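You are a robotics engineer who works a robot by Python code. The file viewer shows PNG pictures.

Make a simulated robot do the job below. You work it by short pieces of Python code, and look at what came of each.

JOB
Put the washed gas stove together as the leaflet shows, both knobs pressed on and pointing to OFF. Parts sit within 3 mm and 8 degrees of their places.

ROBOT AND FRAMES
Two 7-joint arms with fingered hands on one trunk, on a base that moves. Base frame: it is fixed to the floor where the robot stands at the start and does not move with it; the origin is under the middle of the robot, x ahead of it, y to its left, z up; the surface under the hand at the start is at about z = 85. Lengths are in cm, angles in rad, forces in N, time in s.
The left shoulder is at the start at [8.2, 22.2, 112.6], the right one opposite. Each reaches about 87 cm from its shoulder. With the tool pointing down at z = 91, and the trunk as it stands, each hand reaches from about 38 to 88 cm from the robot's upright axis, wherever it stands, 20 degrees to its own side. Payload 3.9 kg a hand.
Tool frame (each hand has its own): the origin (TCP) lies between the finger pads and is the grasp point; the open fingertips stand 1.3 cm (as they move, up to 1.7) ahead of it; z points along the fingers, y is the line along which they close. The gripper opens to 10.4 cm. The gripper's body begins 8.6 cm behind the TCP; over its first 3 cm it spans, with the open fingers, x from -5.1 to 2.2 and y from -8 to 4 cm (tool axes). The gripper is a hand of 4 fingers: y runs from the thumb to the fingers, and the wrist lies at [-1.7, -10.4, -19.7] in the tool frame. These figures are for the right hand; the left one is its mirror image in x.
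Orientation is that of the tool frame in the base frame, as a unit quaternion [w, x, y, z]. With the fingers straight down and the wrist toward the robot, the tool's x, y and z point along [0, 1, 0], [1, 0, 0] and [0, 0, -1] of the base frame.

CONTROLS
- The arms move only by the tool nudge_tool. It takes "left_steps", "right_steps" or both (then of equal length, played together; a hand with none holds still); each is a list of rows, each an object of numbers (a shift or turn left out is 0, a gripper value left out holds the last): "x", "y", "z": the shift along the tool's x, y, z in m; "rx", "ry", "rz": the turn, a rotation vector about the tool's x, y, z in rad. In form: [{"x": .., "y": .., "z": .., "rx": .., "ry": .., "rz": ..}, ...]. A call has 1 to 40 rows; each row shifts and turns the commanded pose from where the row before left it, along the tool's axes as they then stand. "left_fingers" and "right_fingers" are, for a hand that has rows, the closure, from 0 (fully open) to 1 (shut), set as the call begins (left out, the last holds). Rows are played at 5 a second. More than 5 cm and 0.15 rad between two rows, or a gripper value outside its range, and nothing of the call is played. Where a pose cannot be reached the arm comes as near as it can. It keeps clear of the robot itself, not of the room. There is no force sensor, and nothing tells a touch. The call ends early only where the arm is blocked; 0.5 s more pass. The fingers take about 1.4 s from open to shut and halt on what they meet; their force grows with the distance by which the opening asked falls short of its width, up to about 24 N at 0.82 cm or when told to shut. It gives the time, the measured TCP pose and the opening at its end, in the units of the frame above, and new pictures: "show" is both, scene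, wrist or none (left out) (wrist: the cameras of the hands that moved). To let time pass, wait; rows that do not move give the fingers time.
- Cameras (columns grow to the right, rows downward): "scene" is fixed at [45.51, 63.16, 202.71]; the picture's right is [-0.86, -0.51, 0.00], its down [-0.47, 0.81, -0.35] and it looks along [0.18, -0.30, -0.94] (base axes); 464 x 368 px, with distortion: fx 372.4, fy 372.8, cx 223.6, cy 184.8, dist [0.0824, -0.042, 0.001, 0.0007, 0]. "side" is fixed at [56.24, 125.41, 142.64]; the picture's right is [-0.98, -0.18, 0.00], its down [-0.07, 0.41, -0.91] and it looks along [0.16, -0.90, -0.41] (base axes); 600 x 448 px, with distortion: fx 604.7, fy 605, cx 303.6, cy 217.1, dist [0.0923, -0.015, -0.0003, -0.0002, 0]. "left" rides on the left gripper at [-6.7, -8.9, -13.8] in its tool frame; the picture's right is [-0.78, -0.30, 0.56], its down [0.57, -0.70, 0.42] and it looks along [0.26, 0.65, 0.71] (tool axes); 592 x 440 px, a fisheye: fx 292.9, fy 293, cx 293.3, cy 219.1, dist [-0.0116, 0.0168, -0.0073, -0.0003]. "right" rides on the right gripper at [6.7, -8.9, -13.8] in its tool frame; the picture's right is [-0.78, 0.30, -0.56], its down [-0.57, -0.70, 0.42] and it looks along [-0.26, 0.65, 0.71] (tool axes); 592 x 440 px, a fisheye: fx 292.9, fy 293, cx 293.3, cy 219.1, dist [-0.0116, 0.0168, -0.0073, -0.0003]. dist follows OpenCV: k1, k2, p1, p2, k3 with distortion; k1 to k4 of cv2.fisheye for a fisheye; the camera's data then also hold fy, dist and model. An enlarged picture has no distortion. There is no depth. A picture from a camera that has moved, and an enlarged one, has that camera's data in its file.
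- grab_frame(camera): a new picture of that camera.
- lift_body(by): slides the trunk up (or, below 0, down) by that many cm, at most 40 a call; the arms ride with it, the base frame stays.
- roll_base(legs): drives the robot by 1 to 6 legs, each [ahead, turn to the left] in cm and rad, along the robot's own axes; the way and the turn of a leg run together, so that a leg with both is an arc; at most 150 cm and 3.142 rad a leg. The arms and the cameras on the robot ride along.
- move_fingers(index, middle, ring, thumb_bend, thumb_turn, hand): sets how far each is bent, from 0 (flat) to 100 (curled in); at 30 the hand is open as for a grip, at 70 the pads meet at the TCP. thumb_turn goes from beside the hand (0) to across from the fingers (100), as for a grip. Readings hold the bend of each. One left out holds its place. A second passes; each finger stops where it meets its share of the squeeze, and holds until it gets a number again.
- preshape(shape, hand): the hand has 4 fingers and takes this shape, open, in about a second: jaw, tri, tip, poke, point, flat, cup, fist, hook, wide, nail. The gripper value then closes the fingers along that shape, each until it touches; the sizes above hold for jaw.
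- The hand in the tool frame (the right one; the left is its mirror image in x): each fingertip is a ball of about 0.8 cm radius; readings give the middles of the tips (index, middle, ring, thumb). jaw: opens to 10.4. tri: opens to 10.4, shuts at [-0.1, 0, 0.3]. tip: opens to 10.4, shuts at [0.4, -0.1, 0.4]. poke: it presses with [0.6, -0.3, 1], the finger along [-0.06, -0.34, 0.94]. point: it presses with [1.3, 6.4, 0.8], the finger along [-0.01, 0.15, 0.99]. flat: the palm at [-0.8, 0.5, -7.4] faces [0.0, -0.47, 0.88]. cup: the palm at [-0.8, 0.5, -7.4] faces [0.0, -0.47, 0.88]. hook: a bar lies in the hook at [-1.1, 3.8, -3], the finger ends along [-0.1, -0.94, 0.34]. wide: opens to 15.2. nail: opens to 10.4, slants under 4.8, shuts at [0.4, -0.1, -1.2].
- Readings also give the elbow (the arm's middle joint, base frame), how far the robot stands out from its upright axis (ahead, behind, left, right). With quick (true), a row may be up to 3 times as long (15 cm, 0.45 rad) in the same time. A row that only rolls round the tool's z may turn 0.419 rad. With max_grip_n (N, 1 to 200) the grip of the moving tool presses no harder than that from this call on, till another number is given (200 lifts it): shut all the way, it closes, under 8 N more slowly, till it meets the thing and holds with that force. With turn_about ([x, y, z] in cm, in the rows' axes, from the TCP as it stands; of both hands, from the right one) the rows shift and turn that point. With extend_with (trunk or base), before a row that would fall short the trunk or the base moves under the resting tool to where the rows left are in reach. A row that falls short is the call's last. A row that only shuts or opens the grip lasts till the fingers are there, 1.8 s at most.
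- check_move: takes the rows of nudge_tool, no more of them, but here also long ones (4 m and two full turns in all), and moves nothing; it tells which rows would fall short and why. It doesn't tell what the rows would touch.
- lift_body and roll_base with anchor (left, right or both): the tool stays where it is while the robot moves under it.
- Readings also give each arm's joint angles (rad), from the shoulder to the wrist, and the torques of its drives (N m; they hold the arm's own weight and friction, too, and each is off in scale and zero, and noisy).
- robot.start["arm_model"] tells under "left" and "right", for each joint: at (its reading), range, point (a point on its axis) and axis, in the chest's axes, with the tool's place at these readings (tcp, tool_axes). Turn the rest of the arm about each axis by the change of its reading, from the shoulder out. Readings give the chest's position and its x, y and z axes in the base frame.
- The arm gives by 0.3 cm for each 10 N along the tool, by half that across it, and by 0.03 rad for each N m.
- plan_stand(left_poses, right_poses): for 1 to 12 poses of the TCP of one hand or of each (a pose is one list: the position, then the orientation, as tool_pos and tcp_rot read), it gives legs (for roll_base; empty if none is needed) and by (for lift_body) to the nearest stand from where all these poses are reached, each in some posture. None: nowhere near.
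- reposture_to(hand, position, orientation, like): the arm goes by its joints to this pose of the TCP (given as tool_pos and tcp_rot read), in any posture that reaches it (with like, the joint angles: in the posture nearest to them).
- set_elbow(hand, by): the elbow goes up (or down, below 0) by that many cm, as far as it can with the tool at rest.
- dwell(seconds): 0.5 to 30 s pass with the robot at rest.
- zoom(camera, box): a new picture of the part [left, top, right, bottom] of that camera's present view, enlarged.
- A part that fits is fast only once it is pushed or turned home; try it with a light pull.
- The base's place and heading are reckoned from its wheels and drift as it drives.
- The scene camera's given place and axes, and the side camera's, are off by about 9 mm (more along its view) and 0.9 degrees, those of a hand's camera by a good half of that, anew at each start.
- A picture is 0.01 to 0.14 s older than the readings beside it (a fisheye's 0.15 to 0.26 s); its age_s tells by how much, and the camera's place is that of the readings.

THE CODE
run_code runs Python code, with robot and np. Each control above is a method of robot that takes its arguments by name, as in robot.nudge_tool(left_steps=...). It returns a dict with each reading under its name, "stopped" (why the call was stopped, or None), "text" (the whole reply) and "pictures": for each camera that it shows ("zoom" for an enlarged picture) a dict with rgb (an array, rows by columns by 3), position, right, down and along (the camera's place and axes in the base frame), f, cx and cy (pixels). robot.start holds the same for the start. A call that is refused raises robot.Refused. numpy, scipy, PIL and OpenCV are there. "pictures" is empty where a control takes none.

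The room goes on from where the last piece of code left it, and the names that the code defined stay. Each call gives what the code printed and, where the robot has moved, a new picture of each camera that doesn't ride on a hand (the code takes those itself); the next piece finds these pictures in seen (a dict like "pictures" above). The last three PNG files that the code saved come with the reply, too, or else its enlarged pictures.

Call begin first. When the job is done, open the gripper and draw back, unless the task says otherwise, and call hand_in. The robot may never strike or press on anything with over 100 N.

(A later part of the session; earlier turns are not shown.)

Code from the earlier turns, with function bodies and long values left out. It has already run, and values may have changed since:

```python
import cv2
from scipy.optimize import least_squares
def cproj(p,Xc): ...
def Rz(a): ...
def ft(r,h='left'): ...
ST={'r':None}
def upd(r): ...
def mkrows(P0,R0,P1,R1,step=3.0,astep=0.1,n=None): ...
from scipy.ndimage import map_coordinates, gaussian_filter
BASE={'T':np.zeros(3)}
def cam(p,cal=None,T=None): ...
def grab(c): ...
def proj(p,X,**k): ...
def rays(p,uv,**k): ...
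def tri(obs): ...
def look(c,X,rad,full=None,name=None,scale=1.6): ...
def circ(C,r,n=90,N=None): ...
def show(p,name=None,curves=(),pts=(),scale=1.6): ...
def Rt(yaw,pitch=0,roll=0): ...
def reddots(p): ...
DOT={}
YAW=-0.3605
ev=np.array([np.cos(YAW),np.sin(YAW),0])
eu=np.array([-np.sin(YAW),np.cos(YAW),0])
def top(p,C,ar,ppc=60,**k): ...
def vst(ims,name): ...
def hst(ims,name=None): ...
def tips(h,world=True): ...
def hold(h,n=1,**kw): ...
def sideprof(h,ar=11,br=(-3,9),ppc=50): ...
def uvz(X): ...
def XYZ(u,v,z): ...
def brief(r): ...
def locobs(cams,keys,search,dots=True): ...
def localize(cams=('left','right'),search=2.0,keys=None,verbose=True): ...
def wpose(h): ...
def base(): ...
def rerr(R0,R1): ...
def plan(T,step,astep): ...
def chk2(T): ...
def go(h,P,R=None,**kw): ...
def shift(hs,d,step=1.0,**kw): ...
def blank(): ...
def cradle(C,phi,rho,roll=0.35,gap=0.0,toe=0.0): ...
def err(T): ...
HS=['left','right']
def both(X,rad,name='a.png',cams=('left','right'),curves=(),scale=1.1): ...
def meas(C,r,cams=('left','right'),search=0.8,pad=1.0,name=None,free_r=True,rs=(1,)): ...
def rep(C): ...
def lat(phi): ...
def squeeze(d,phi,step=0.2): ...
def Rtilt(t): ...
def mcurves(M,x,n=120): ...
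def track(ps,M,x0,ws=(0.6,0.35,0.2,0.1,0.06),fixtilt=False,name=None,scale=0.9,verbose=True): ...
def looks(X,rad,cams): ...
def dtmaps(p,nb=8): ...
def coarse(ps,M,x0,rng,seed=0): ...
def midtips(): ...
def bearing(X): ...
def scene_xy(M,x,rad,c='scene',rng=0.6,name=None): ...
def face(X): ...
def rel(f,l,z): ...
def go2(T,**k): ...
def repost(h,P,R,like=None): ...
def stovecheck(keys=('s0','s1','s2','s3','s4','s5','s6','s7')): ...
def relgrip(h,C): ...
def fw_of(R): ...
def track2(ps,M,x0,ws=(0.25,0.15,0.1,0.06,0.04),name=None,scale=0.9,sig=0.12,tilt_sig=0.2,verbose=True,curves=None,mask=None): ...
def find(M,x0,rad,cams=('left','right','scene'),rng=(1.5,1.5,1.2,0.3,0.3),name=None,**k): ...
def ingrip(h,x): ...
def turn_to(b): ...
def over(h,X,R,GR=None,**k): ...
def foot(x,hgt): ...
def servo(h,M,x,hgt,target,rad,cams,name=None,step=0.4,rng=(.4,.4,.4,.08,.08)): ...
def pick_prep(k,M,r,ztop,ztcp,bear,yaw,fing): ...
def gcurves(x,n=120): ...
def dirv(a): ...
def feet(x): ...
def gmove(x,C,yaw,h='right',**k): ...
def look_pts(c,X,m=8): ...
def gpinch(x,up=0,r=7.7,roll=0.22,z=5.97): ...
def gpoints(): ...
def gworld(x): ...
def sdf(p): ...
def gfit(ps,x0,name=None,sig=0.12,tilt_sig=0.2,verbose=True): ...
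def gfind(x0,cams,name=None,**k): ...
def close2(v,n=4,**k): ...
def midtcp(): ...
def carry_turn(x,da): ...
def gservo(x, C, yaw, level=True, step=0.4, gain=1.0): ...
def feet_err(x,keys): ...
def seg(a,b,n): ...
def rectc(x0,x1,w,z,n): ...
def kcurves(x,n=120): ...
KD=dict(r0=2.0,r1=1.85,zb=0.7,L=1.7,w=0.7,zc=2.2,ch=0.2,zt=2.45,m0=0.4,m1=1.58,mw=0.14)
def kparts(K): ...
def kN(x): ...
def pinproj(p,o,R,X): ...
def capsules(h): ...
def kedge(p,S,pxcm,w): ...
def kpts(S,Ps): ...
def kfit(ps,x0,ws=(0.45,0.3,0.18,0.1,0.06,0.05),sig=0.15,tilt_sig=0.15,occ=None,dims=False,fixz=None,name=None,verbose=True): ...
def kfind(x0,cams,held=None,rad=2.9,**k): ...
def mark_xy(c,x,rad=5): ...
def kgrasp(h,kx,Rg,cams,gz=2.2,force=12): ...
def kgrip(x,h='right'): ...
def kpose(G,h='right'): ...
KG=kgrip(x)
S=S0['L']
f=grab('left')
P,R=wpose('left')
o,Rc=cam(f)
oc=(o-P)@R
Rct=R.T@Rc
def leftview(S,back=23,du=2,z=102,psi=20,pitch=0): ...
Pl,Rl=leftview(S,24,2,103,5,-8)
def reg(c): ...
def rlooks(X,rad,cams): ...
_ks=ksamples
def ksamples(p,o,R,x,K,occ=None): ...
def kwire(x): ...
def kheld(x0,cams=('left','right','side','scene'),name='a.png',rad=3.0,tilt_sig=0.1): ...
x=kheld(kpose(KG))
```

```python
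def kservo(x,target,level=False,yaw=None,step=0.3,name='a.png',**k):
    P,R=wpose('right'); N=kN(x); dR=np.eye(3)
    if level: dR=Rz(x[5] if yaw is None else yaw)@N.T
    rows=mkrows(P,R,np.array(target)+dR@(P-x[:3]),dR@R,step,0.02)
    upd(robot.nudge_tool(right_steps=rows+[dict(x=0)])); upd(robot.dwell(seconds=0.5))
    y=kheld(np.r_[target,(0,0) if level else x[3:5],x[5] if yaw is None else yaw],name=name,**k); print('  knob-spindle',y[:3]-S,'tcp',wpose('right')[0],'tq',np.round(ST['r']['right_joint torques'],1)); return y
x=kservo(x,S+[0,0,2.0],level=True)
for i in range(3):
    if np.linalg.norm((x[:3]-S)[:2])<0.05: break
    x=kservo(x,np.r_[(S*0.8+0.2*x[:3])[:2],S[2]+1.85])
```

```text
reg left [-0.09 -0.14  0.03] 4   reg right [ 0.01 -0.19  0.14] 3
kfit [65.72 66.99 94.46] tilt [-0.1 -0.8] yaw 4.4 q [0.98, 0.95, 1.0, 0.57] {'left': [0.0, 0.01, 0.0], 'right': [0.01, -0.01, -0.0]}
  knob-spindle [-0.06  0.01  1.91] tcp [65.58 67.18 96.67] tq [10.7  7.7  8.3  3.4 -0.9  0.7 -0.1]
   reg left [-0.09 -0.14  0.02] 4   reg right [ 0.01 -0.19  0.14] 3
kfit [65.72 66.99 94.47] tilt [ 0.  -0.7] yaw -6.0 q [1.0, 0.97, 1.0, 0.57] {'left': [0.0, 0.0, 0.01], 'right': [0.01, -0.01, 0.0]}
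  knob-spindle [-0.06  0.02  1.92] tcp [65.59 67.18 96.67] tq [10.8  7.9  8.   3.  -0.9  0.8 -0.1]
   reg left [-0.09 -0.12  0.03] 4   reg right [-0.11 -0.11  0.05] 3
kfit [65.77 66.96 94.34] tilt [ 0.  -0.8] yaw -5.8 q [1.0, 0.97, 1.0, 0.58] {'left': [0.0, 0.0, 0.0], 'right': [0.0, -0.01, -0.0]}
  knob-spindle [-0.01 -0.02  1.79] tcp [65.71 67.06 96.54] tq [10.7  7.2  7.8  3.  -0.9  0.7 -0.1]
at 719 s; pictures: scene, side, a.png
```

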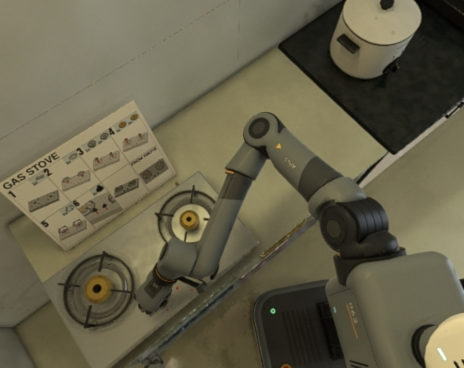

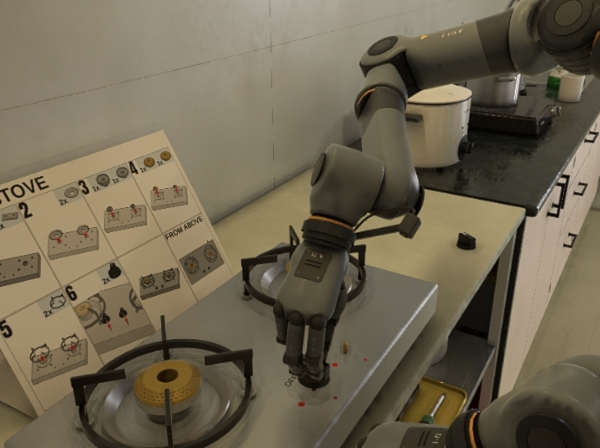

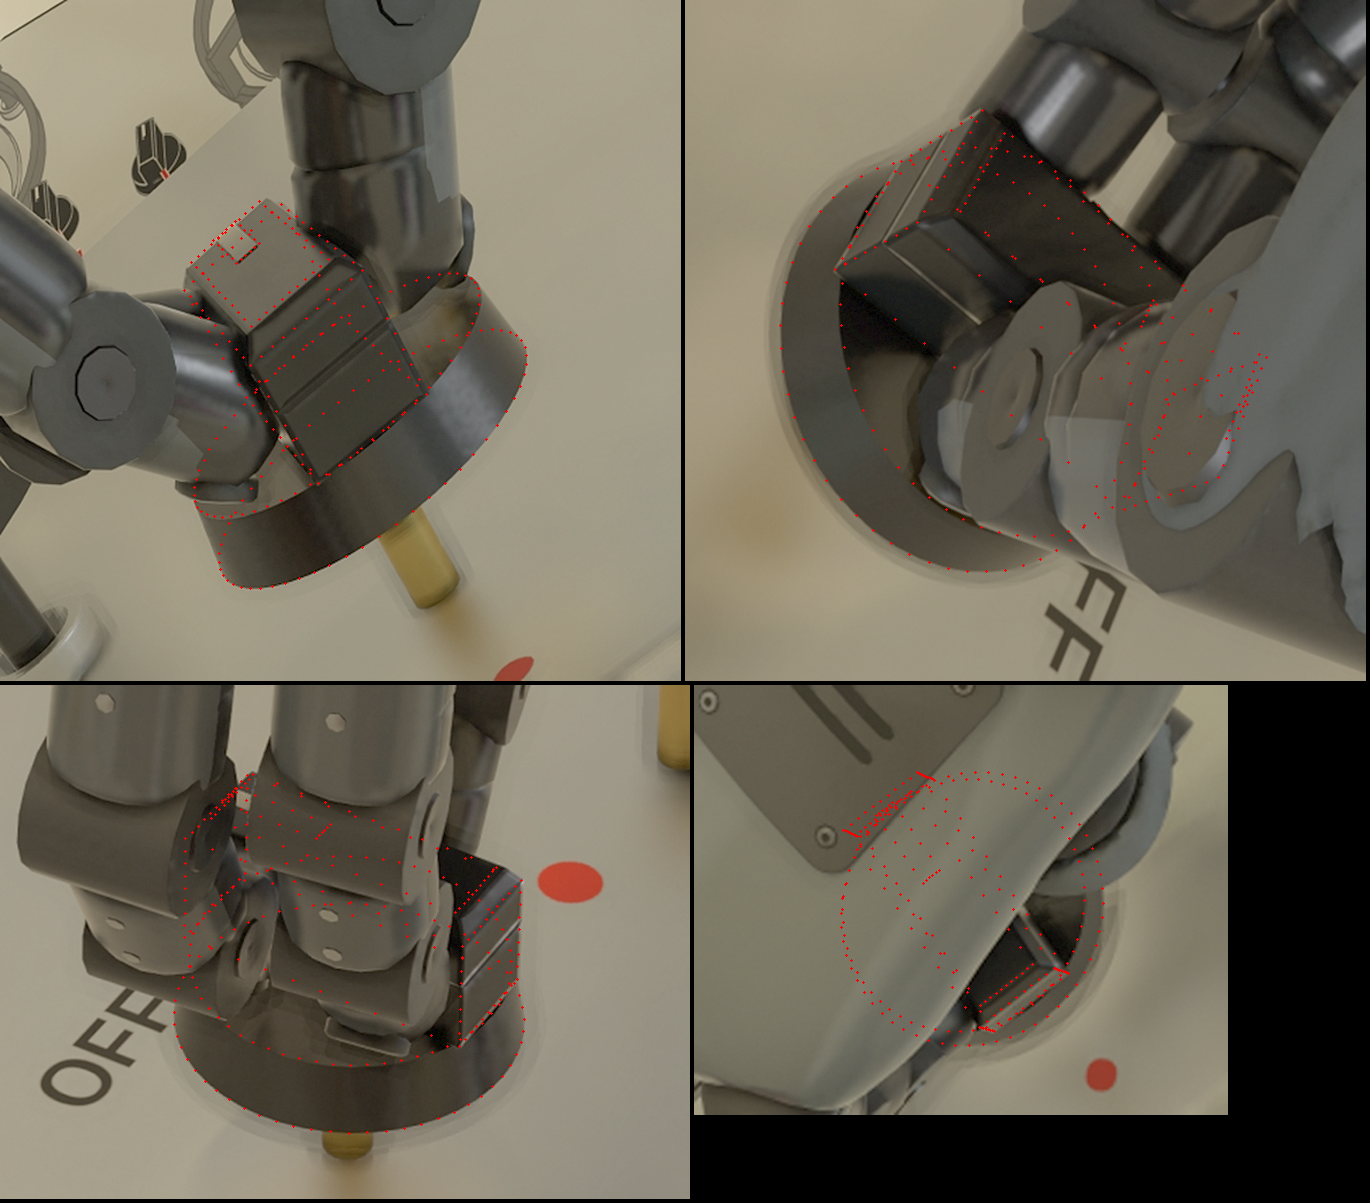

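```python
print(x, S, KG)
print(wpose('right'))
```

```text
[65.77 66.96 94.34  0.   -0.01 -0.37] [65.78 66.97 92.55] (array([-0.02,  0.01,  2.19]), array([[-0.99, -0.1 , -0.01],
       [-0.1 ,  0.99,  0.04],
       [ 0.01,  0.04, -1.  ]]))
(array([65.71, 67.06, 96.54]), array([[-0.97,  0.26,  0.03],
       [ 0.26,  0.97,  0.  ],
       [-0.03,  0.01, -1.  ]]))
at 719 s; pictures: none, as the robot has not moved
```

```python
print(np.round(ST['r']['right_joint torques'],1))
x=kservo(x,S+[0,0,1.55],step=0.15); print(x, ft(ST['r'],'right'))
```

```text
[10.7  7.2  7.8  3.  -0.9  0.7 -0.1]
   reg left [-0.09 -0.14  0.03] 4   reg right [-0.02 -0.09  0.08] 3
kfit [65.9  67.03 94.03] tilt [-0.  -0.8] yaw -5.6 q [1.0, 0.95, 0.97, 0.43] {'left': [0.0, -0.0, 0.01], 'right': [0.01, -0.02, -0.0]}
  knob-spindle [0.12 0.05 1.48] tcp [65.88 67.14 96.24] tq [10.4  7.5  7.4  3.4 -0.9  0.6 -0.2]
[65.9  67.03 94.03 -0.   -0.01 -0.37] ([[0.82, 1.32, 0.27], [-1.09, 1.05, 0.42], [-3.03, -0.39, -6.45], [0.0, -1.15, 0.32]], [67.0, 67.0, 100.0, 68.0, 100.0], 0.82)
at 720 s; pictures: scene, side, a.png
```

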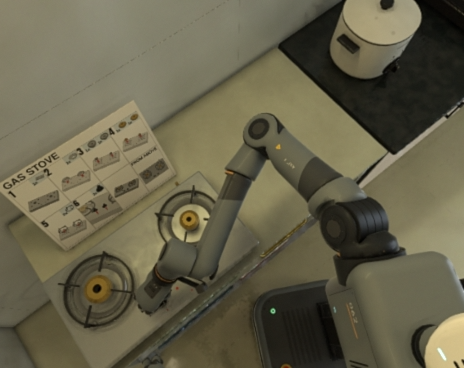

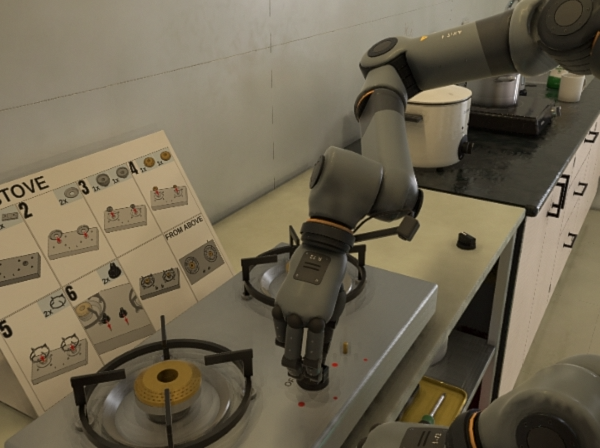

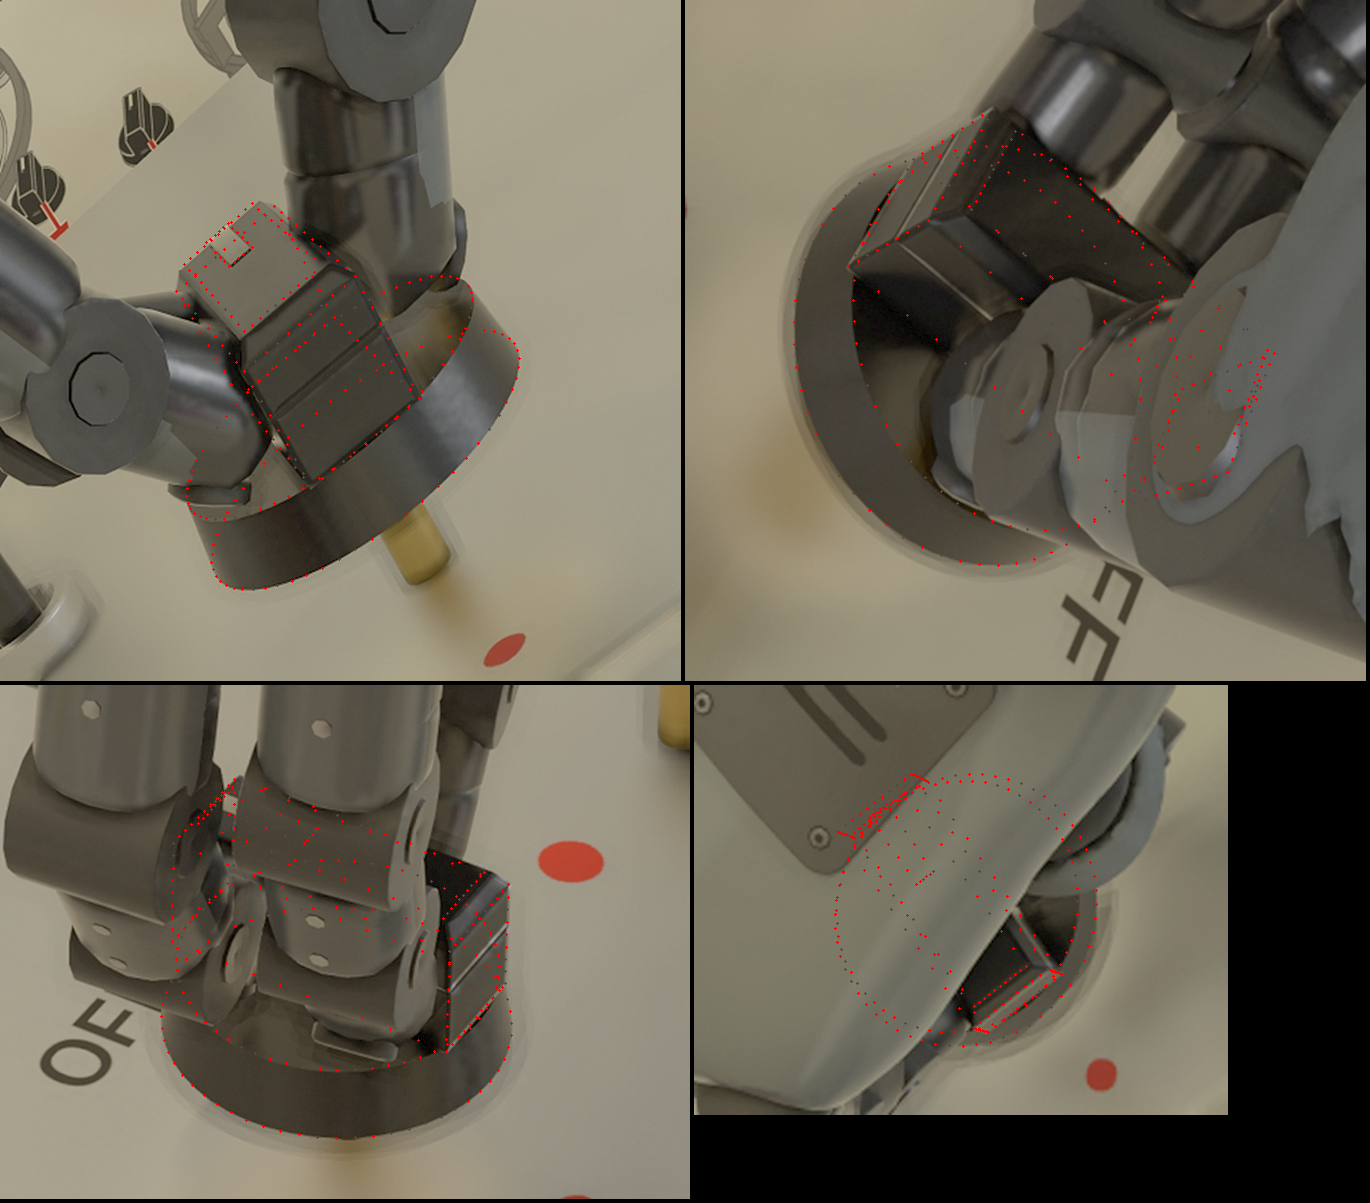

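```python
x=kservo(x,S+[0,0,1.5],step=0.15); print(x)
```

```text
reg left [-0.08 -0.13  0.03] 4   reg right [-0.09 -0.21 -0.04] 3
kfit [65.76 66.92 94.01] tilt [-0.4 -0.6] yaw -5.1 q [1.0, 0.95, 0.95, 0.44] {'left': [-0.0, 0.01, 0.0], 'right': [0.02, -0.02, 0.0]}
  knob-spindle [-0.03 -0.06  1.46] tcp [65.65 67.13 96.2 ] tq [10.9  7.8  8.4  3.3 -0.9  0.8 -0.1]
[65.76 66.92 94.01 -0.01 -0.01 -0.37]
at 721 s; pictures: scene, side, a.png
```

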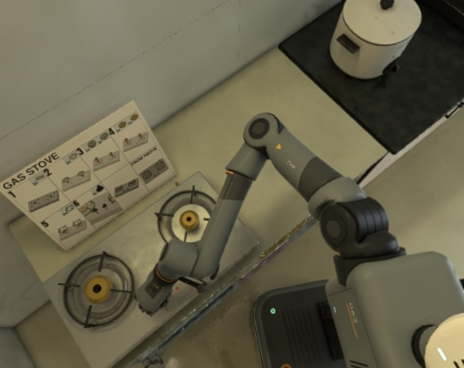

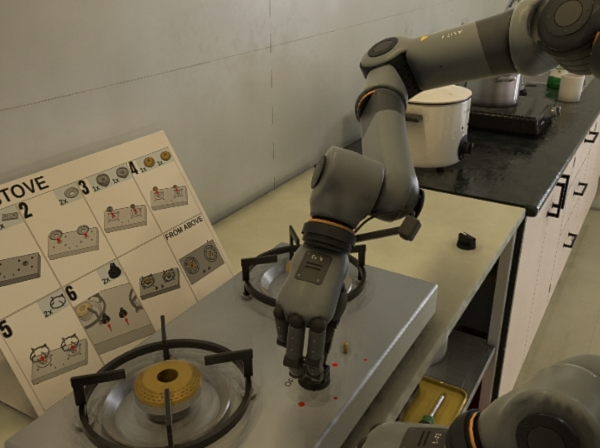

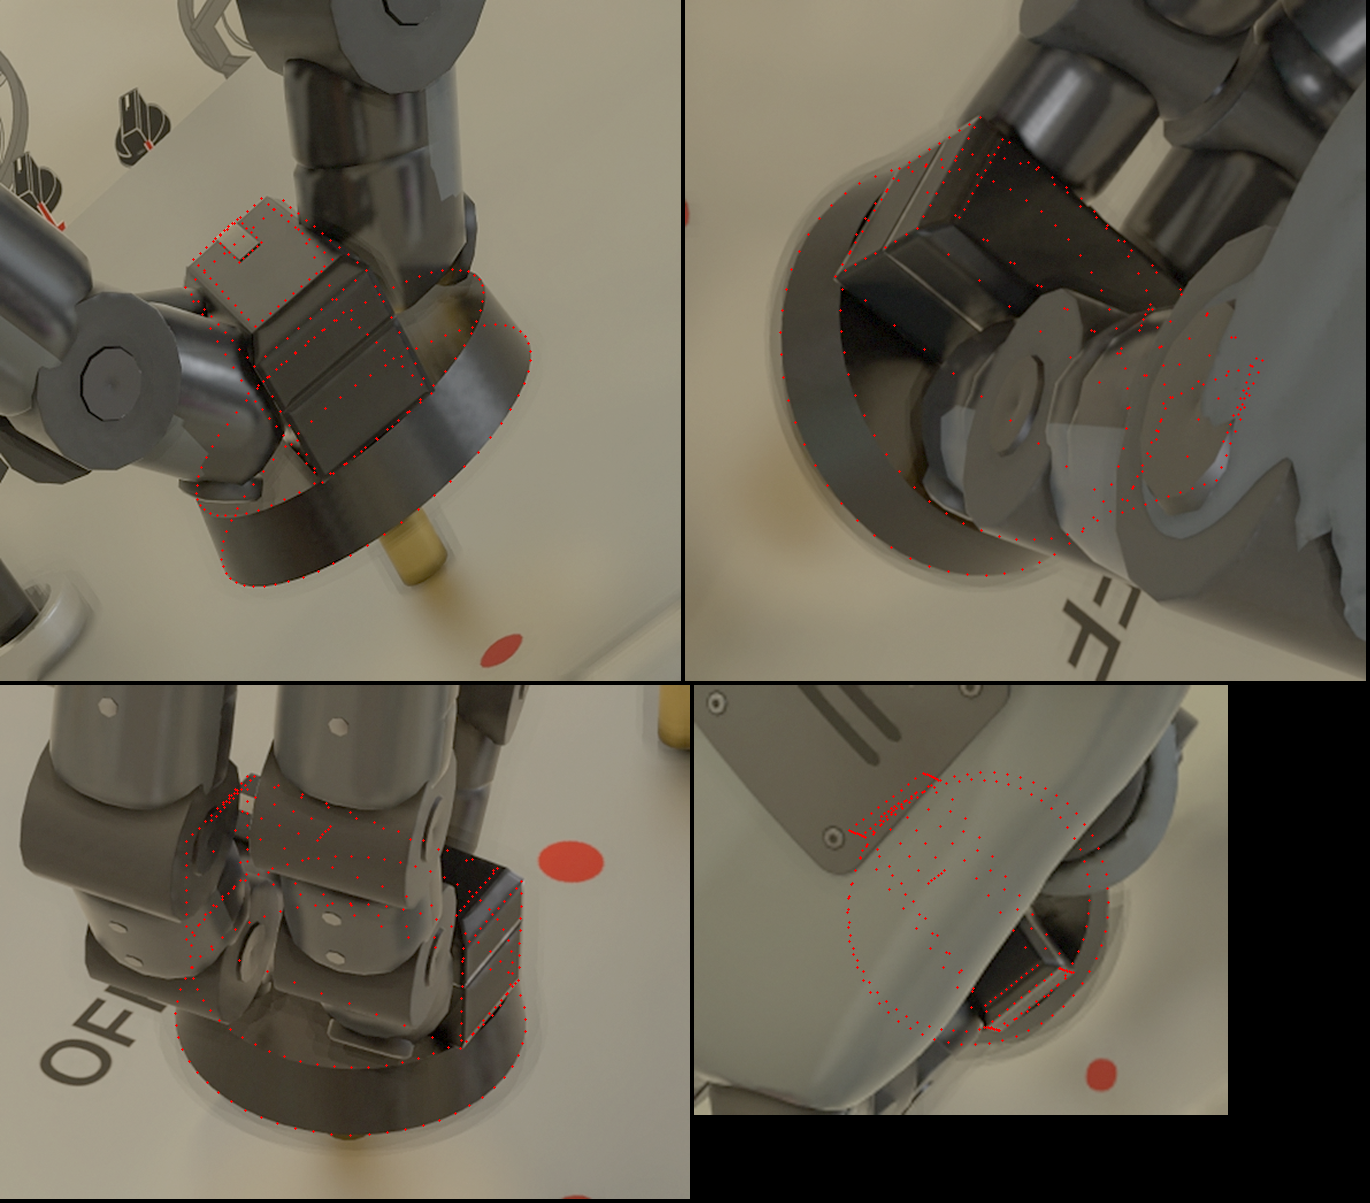

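```python
x=kservo(x,S+[0,0,1.1],step=0.1); print(x)
```

```text
reg left [-0.09 -0.13  0.03] 4   reg right [-0.11 -0.08 -0.04] 3
kfit [65.8  66.91 93.65] tilt [-0.3 -0.5] yaw -4.9 q [1.0, 0.78, 1.0, 0.42] {'left': [-0.0, 0.0, -0.0], 'right': [0.01, -0.02, 0.0]}
  knob-spindle [ 0.02 -0.06  1.1 ] tcp [65.73 67.04 95.83] tq [11.1  7.7  7.4  3.  -1.   0.7 -0.1]
[65.8  66.91 93.65 -0.   -0.01 -0.37]
at 723 s; pictures: scene, side, a.png
```

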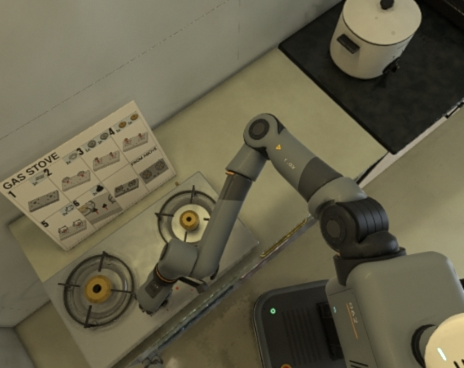

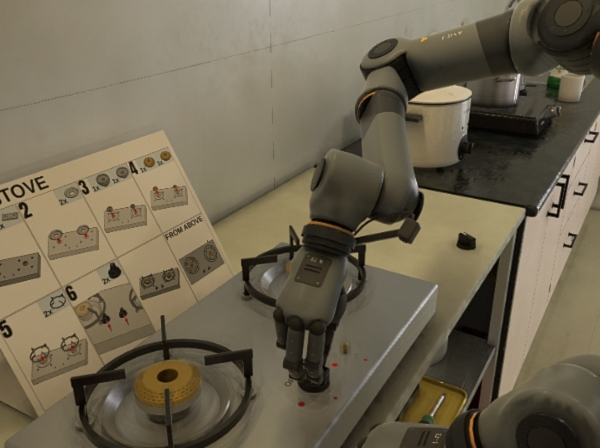

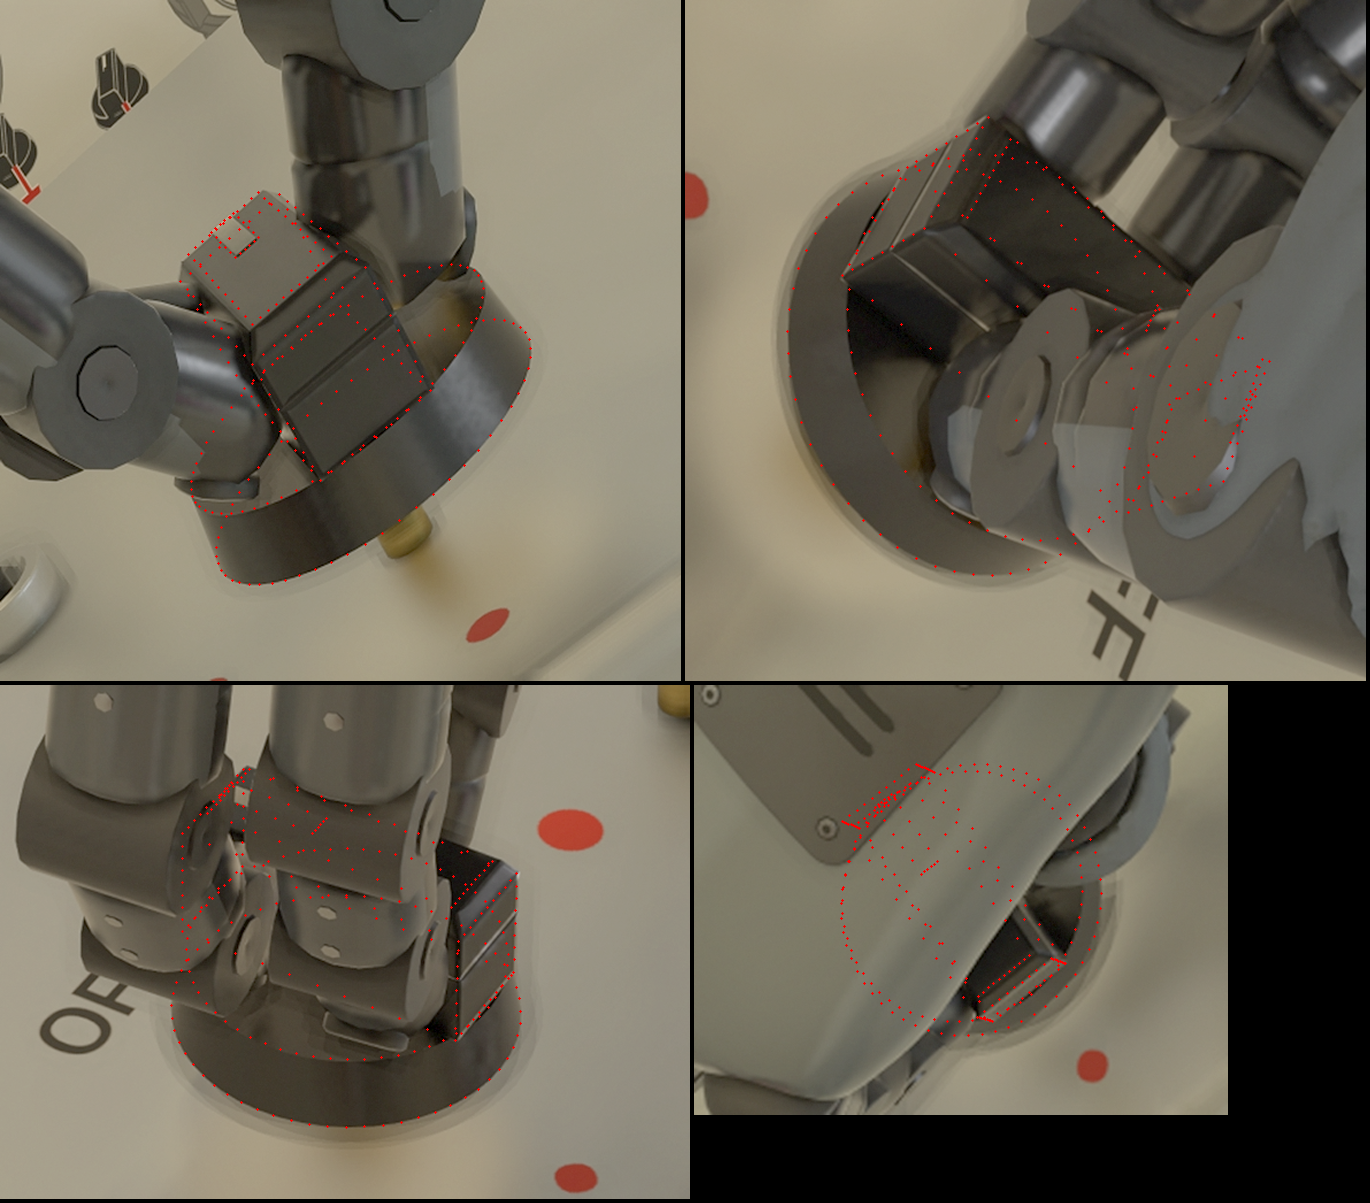

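```python
x=kservo(x,S+[0,0,0.7],step=0.1); print(x)
```

```text
reg left [-0.09 -0.14  0.03] 4   reg right [-0.09 -0.13  0.11] 3
kfit [65.77 67.   93.39] tilt [-0.2 -0.5] yaw -5.2 q [1.0, 0.83, 1.0, 0.43] {'left': [0.0, -0.0, 0.0], 'right': [0.01, -0.02, 0.0]}
  knob-spindle [-0.01  0.03  0.84] tcp [65.6  67.07 95.52] tq [10.4  7.6  7.9  3.7 -1.   0.7 -0.2]
[65.77 67.   93.39 -0.   -0.01 -0.37]
at 724 s; pictures: scene, side, a.png
```

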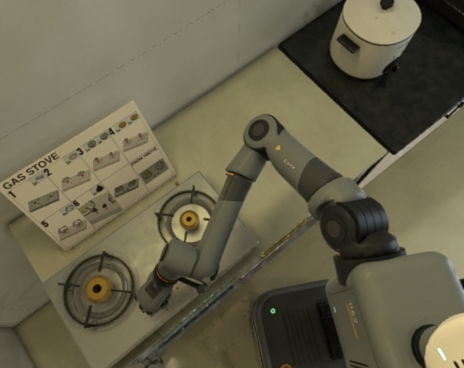

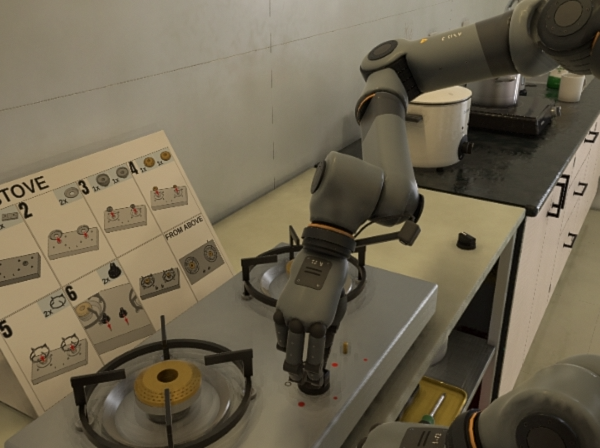

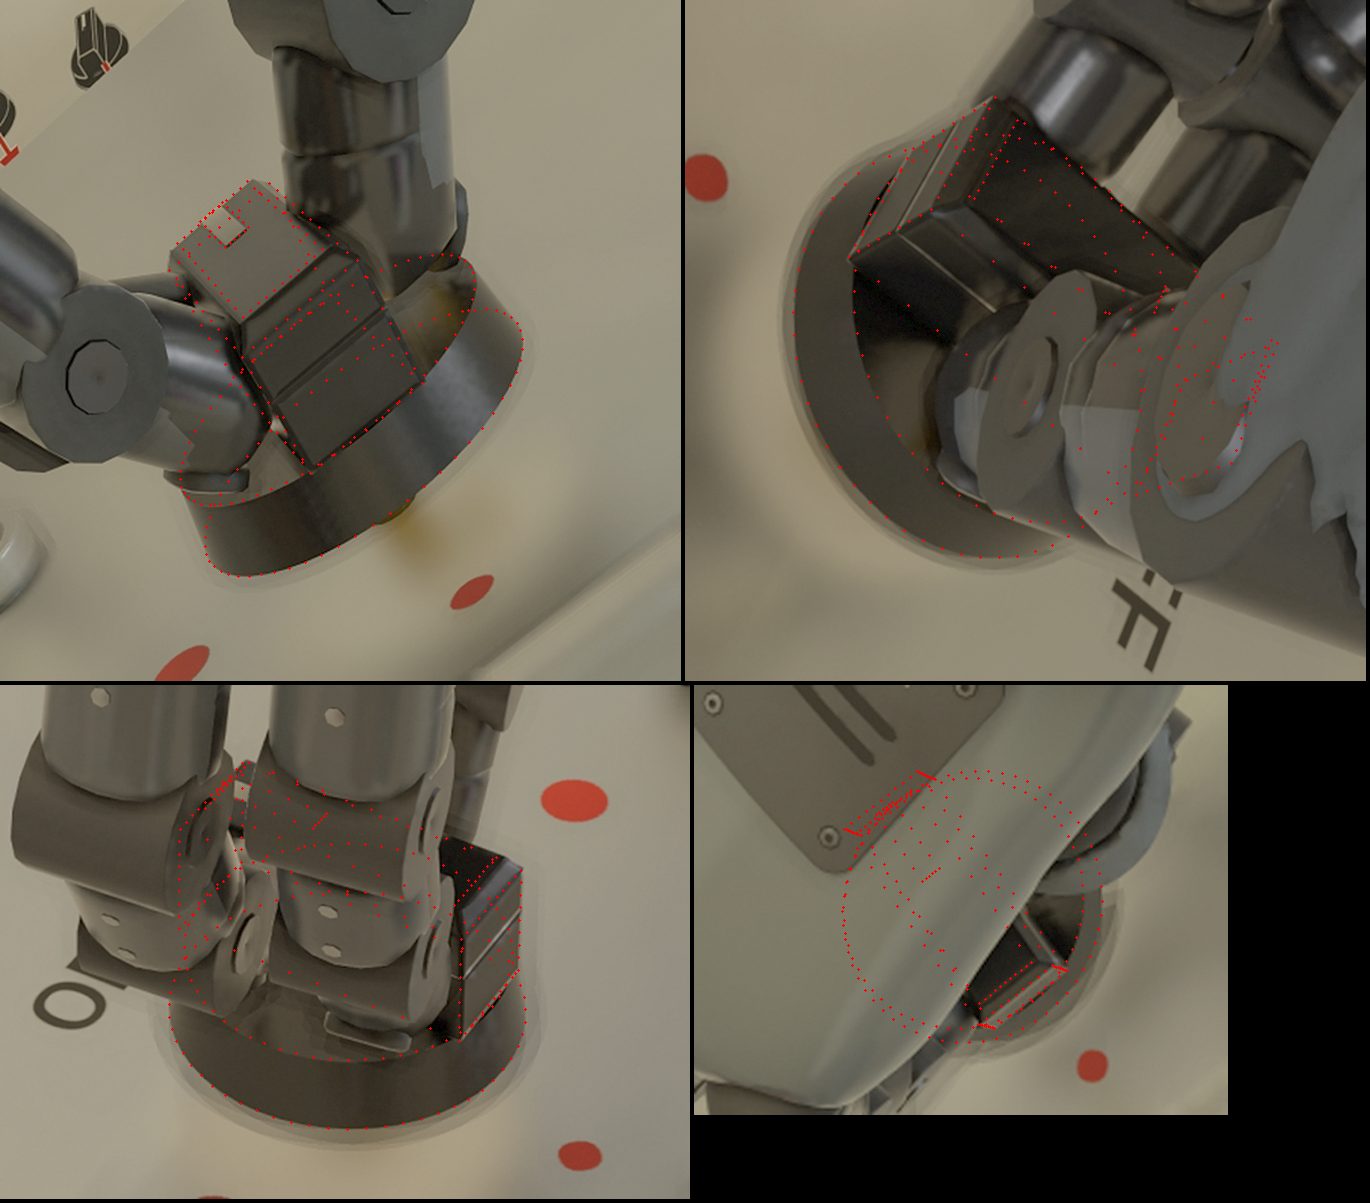

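```python
def kdown(x,dz,step=0.1,name='a.png'):
    P0=wpose('right')[0]
    shift('right',[0,0,-dz],step=step); upd(robot.dwell(seconds=0.5))
    P=wpose('right')[0]
    y=kheld(np.r_[x[:3]+[0,0,P[2]-P0[2]],x[3:]],name=name)
    print('  knob-spindle',y[:3]-S,'tcp',P,'moved',P-P0,'tq',np.round(ST['r']['right_joint torques'],1),ft(ST['r'],'right')); return y
x=kdown(x,0.3)
```

```text
reg left [-0.09 -0.13  0.03] 4   reg right [-0.02 -0.2   0.01] 3
kfit [65.78 67.02 93.07] tilt [-0.8 -4.1] yaw 5.0 q [0.98, 0.86, 0.95, 0.2] {'left': [0.01, -0.0, 0.01], 'right': [0.01, -0.01, 0.01]}
  knob-spindle [-0.01  0.05  0.52] tcp [65.52 67.16 95.2 ] moved [-0.08  0.09 -0.32] tq [11.2  6.   7.1  4.6 -0.6  1.   0. ] ([[0.82, 1.32, 0.27], [-1.14, 1.1, 0.27], [-3.03, -0.39, -6.45], [-0.09, -1.19, 0.26]], [67.0, 68.0, 100.0, 67.0, 100.0], 0.87)
at 727 s; pictures: scene, side, a.png
```

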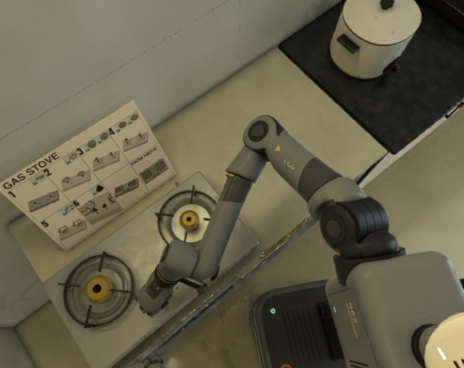

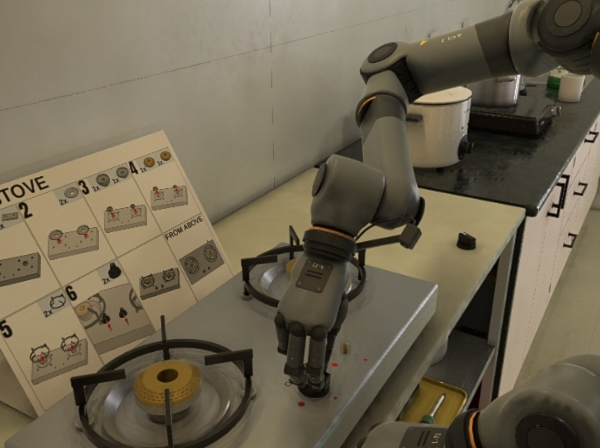

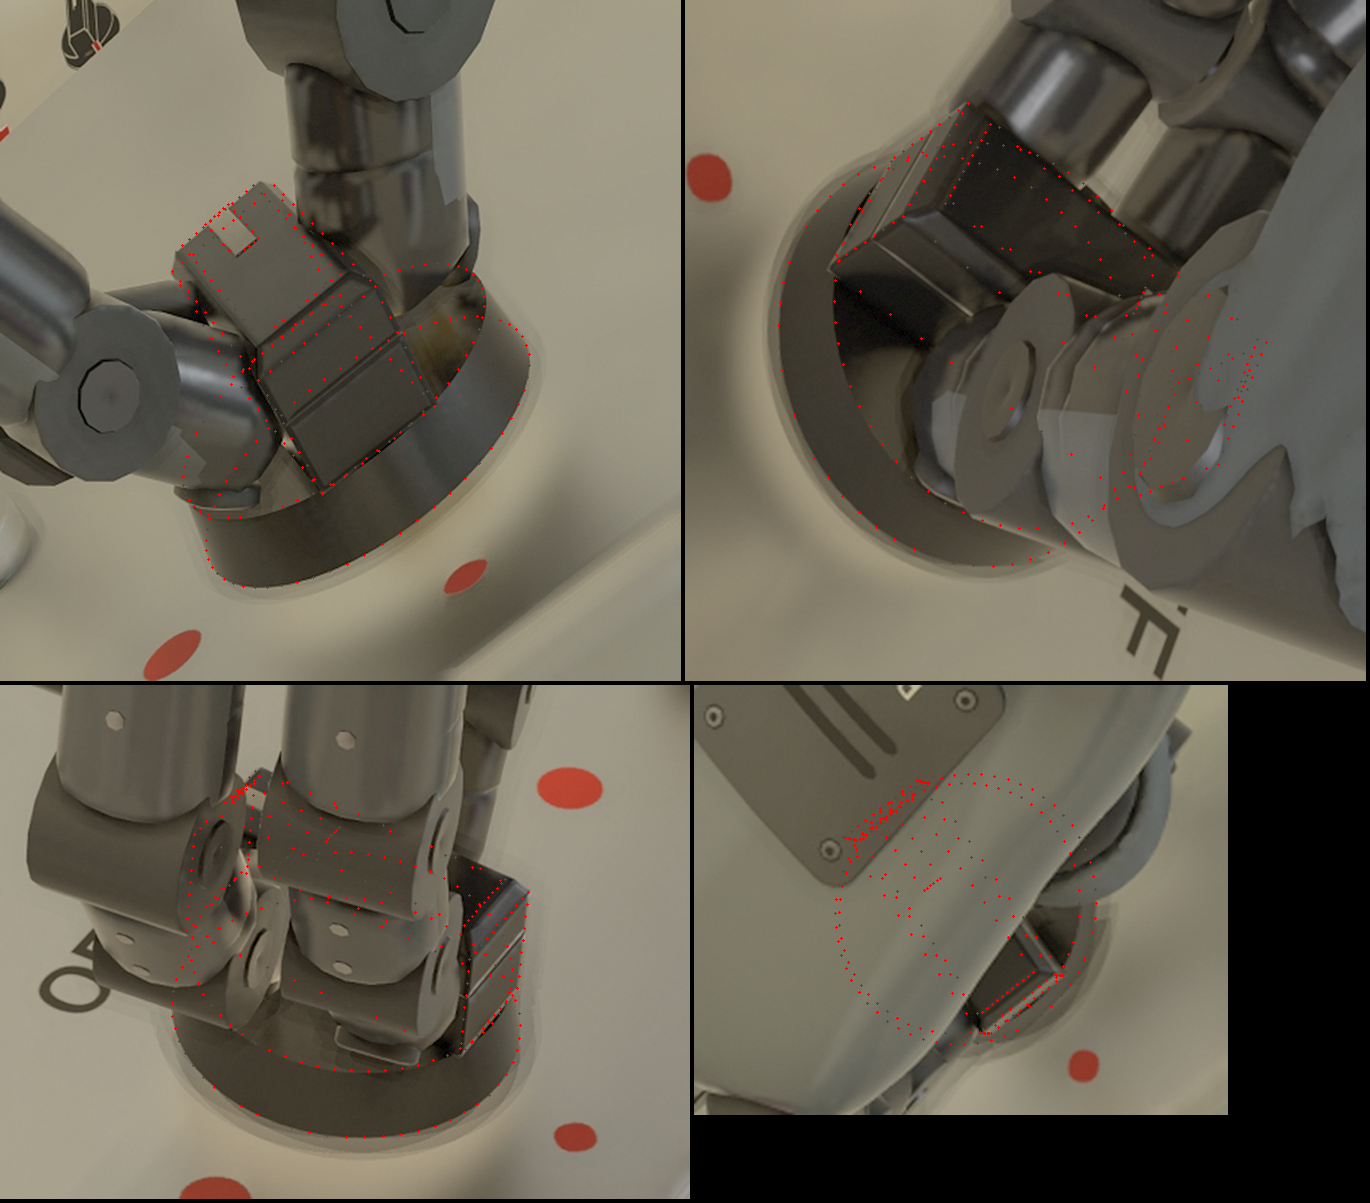

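```python
def kmove(x,d,step=0.1,name='a.png'):
    P0=wpose('right')[0]
    shift('right',d,step=step); upd(robot.dwell(seconds=0.5))
    P=wpose('right')[0]
    y=kheld(np.r_[x[:3]+[0,0,P[2]-P0[2]],x[3:]],name=name)
    print('  knob-spindle',y[:3]-S,'tcp',P,'moved',P-P0,'tq',np.round(ST['r']['right_joint torques'],1),ft(ST['r'],'right')); return y
x=kmove(x,[0.2,-0.08,0.0])
```

```text
reg left [-0.08 -0.13  0.03] 4   reg right [-0.09 -0.23  0.14] 3
kfit [65.84 66.94 93.08] tilt [ 0.9 -0.4] yaw 3.0 q [1.0, 0.81, 0.97, 0.38] {'left': [0.01, 0.0, 0.01], 'right': [0.01, -0.01, 0.01]}
  knob-spindle [ 0.06 -0.03  0.53] tcp [65.79 67.06 95.18] moved [ 0.27 -0.1  -0.02] tq [10.8  8.4  7.6  2.9 -1.   0.3 -0.2] ([[0.82, 1.32, 0.27], [-1.14, 1.1, 0.27], [-3.03, -0.39, -6.45], [-0.09, -1.19, 0.26]], [67.0, 68.0, 100.0, 67.0, 100.0], 0.87)
at 729 s; pictures: scene, side, a.png
```

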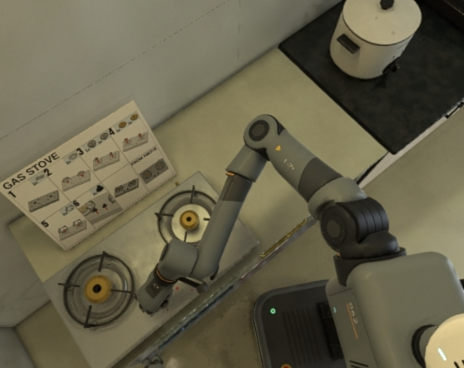

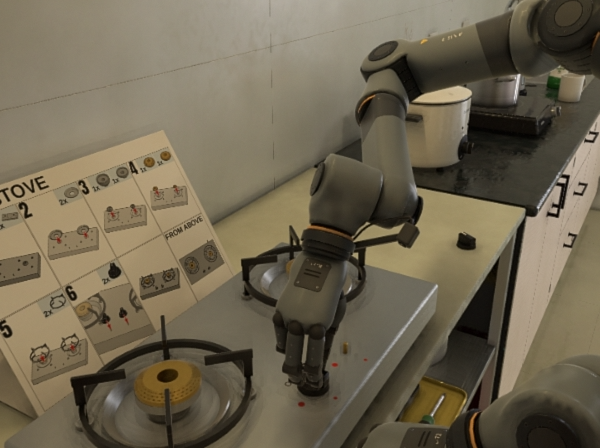

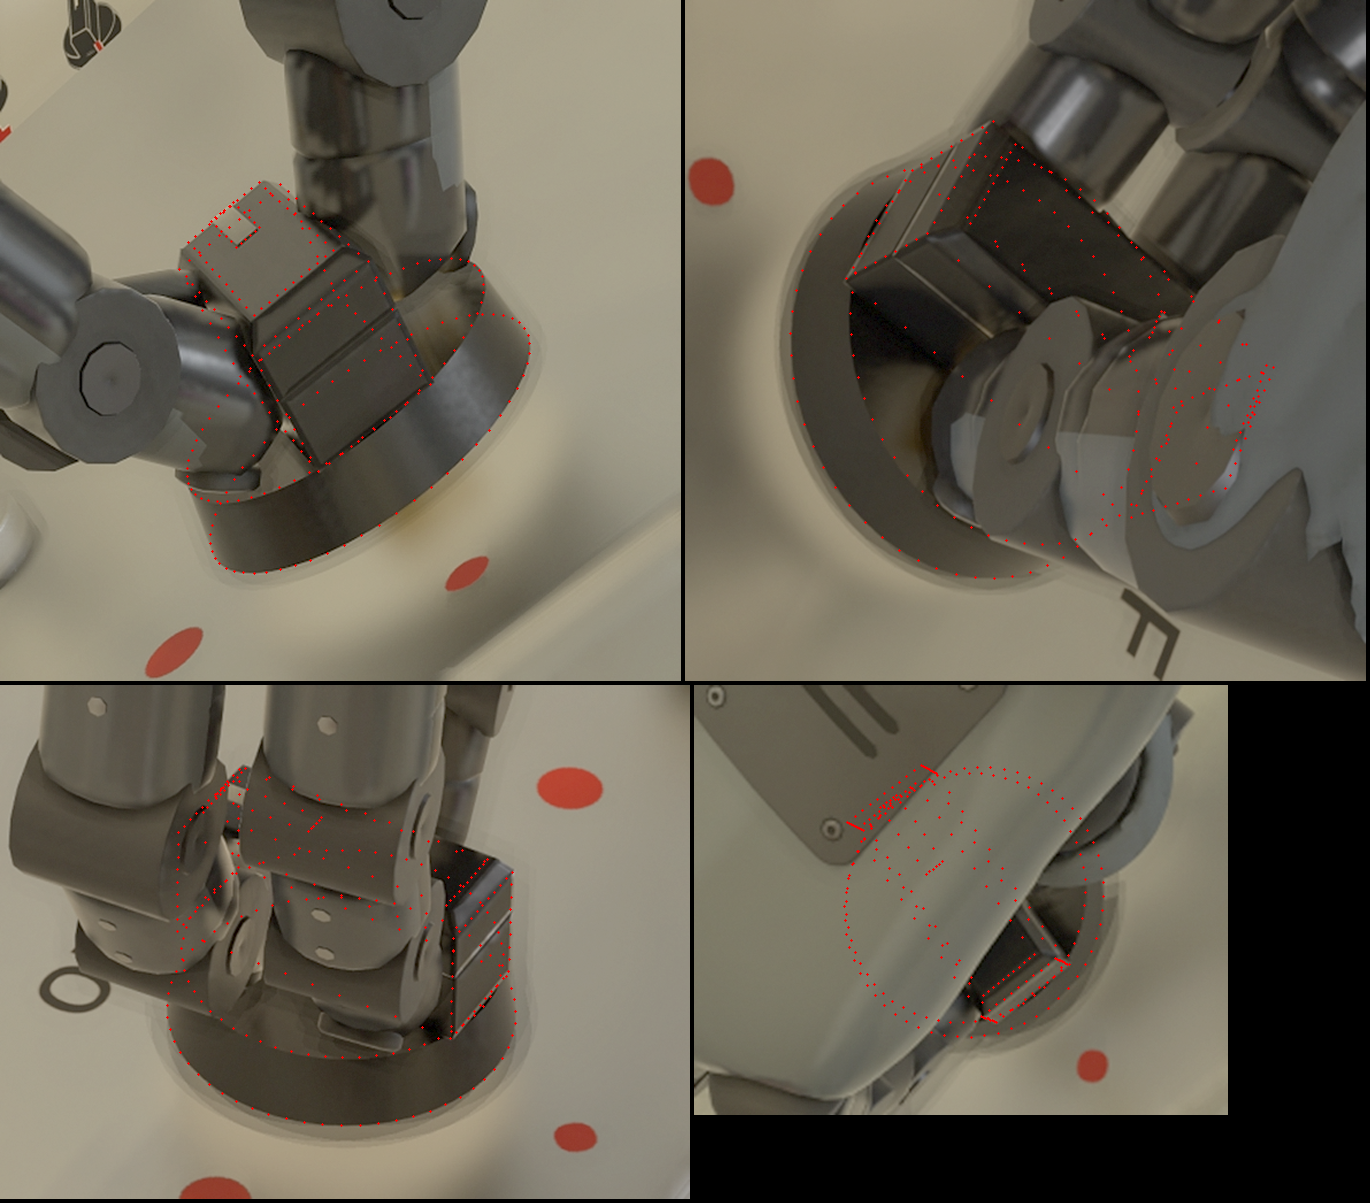

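```python
x=kmove(x,[-0.02,0.0,-0.3])
```

```text
reg left [-0.09 -0.13  0.03] 4   reg right [-0.16 -0.11  0.12] 3
kfit [65.84 66.94 92.83] tilt [ 0.5 -0.8] yaw -7.0 q [1.0, 0.77, 0.97, 0.29] {'left': [0.0, -0.0, 0.0], 'right': [0.01, -0.02, 0.01]}
  knob-spindle [ 0.06 -0.04  0.28] tcp [65.8  67.1  95.01] moved [ 0.01  0.04 -0.17] tq [11.2  8.4  7.4  2.8 -1.   0.5 -0.1] ([[0.82, 1.32, 0.27], [-1.14, 1.1, 0.27], [-3.03, -0.39, -6.45], [-0.09, -1.19, 0.26]], [67.0, 68.0, 100.0, 67.0, 100.0], 0.87)
at 730 s; pictures: scene, side, a.png
```

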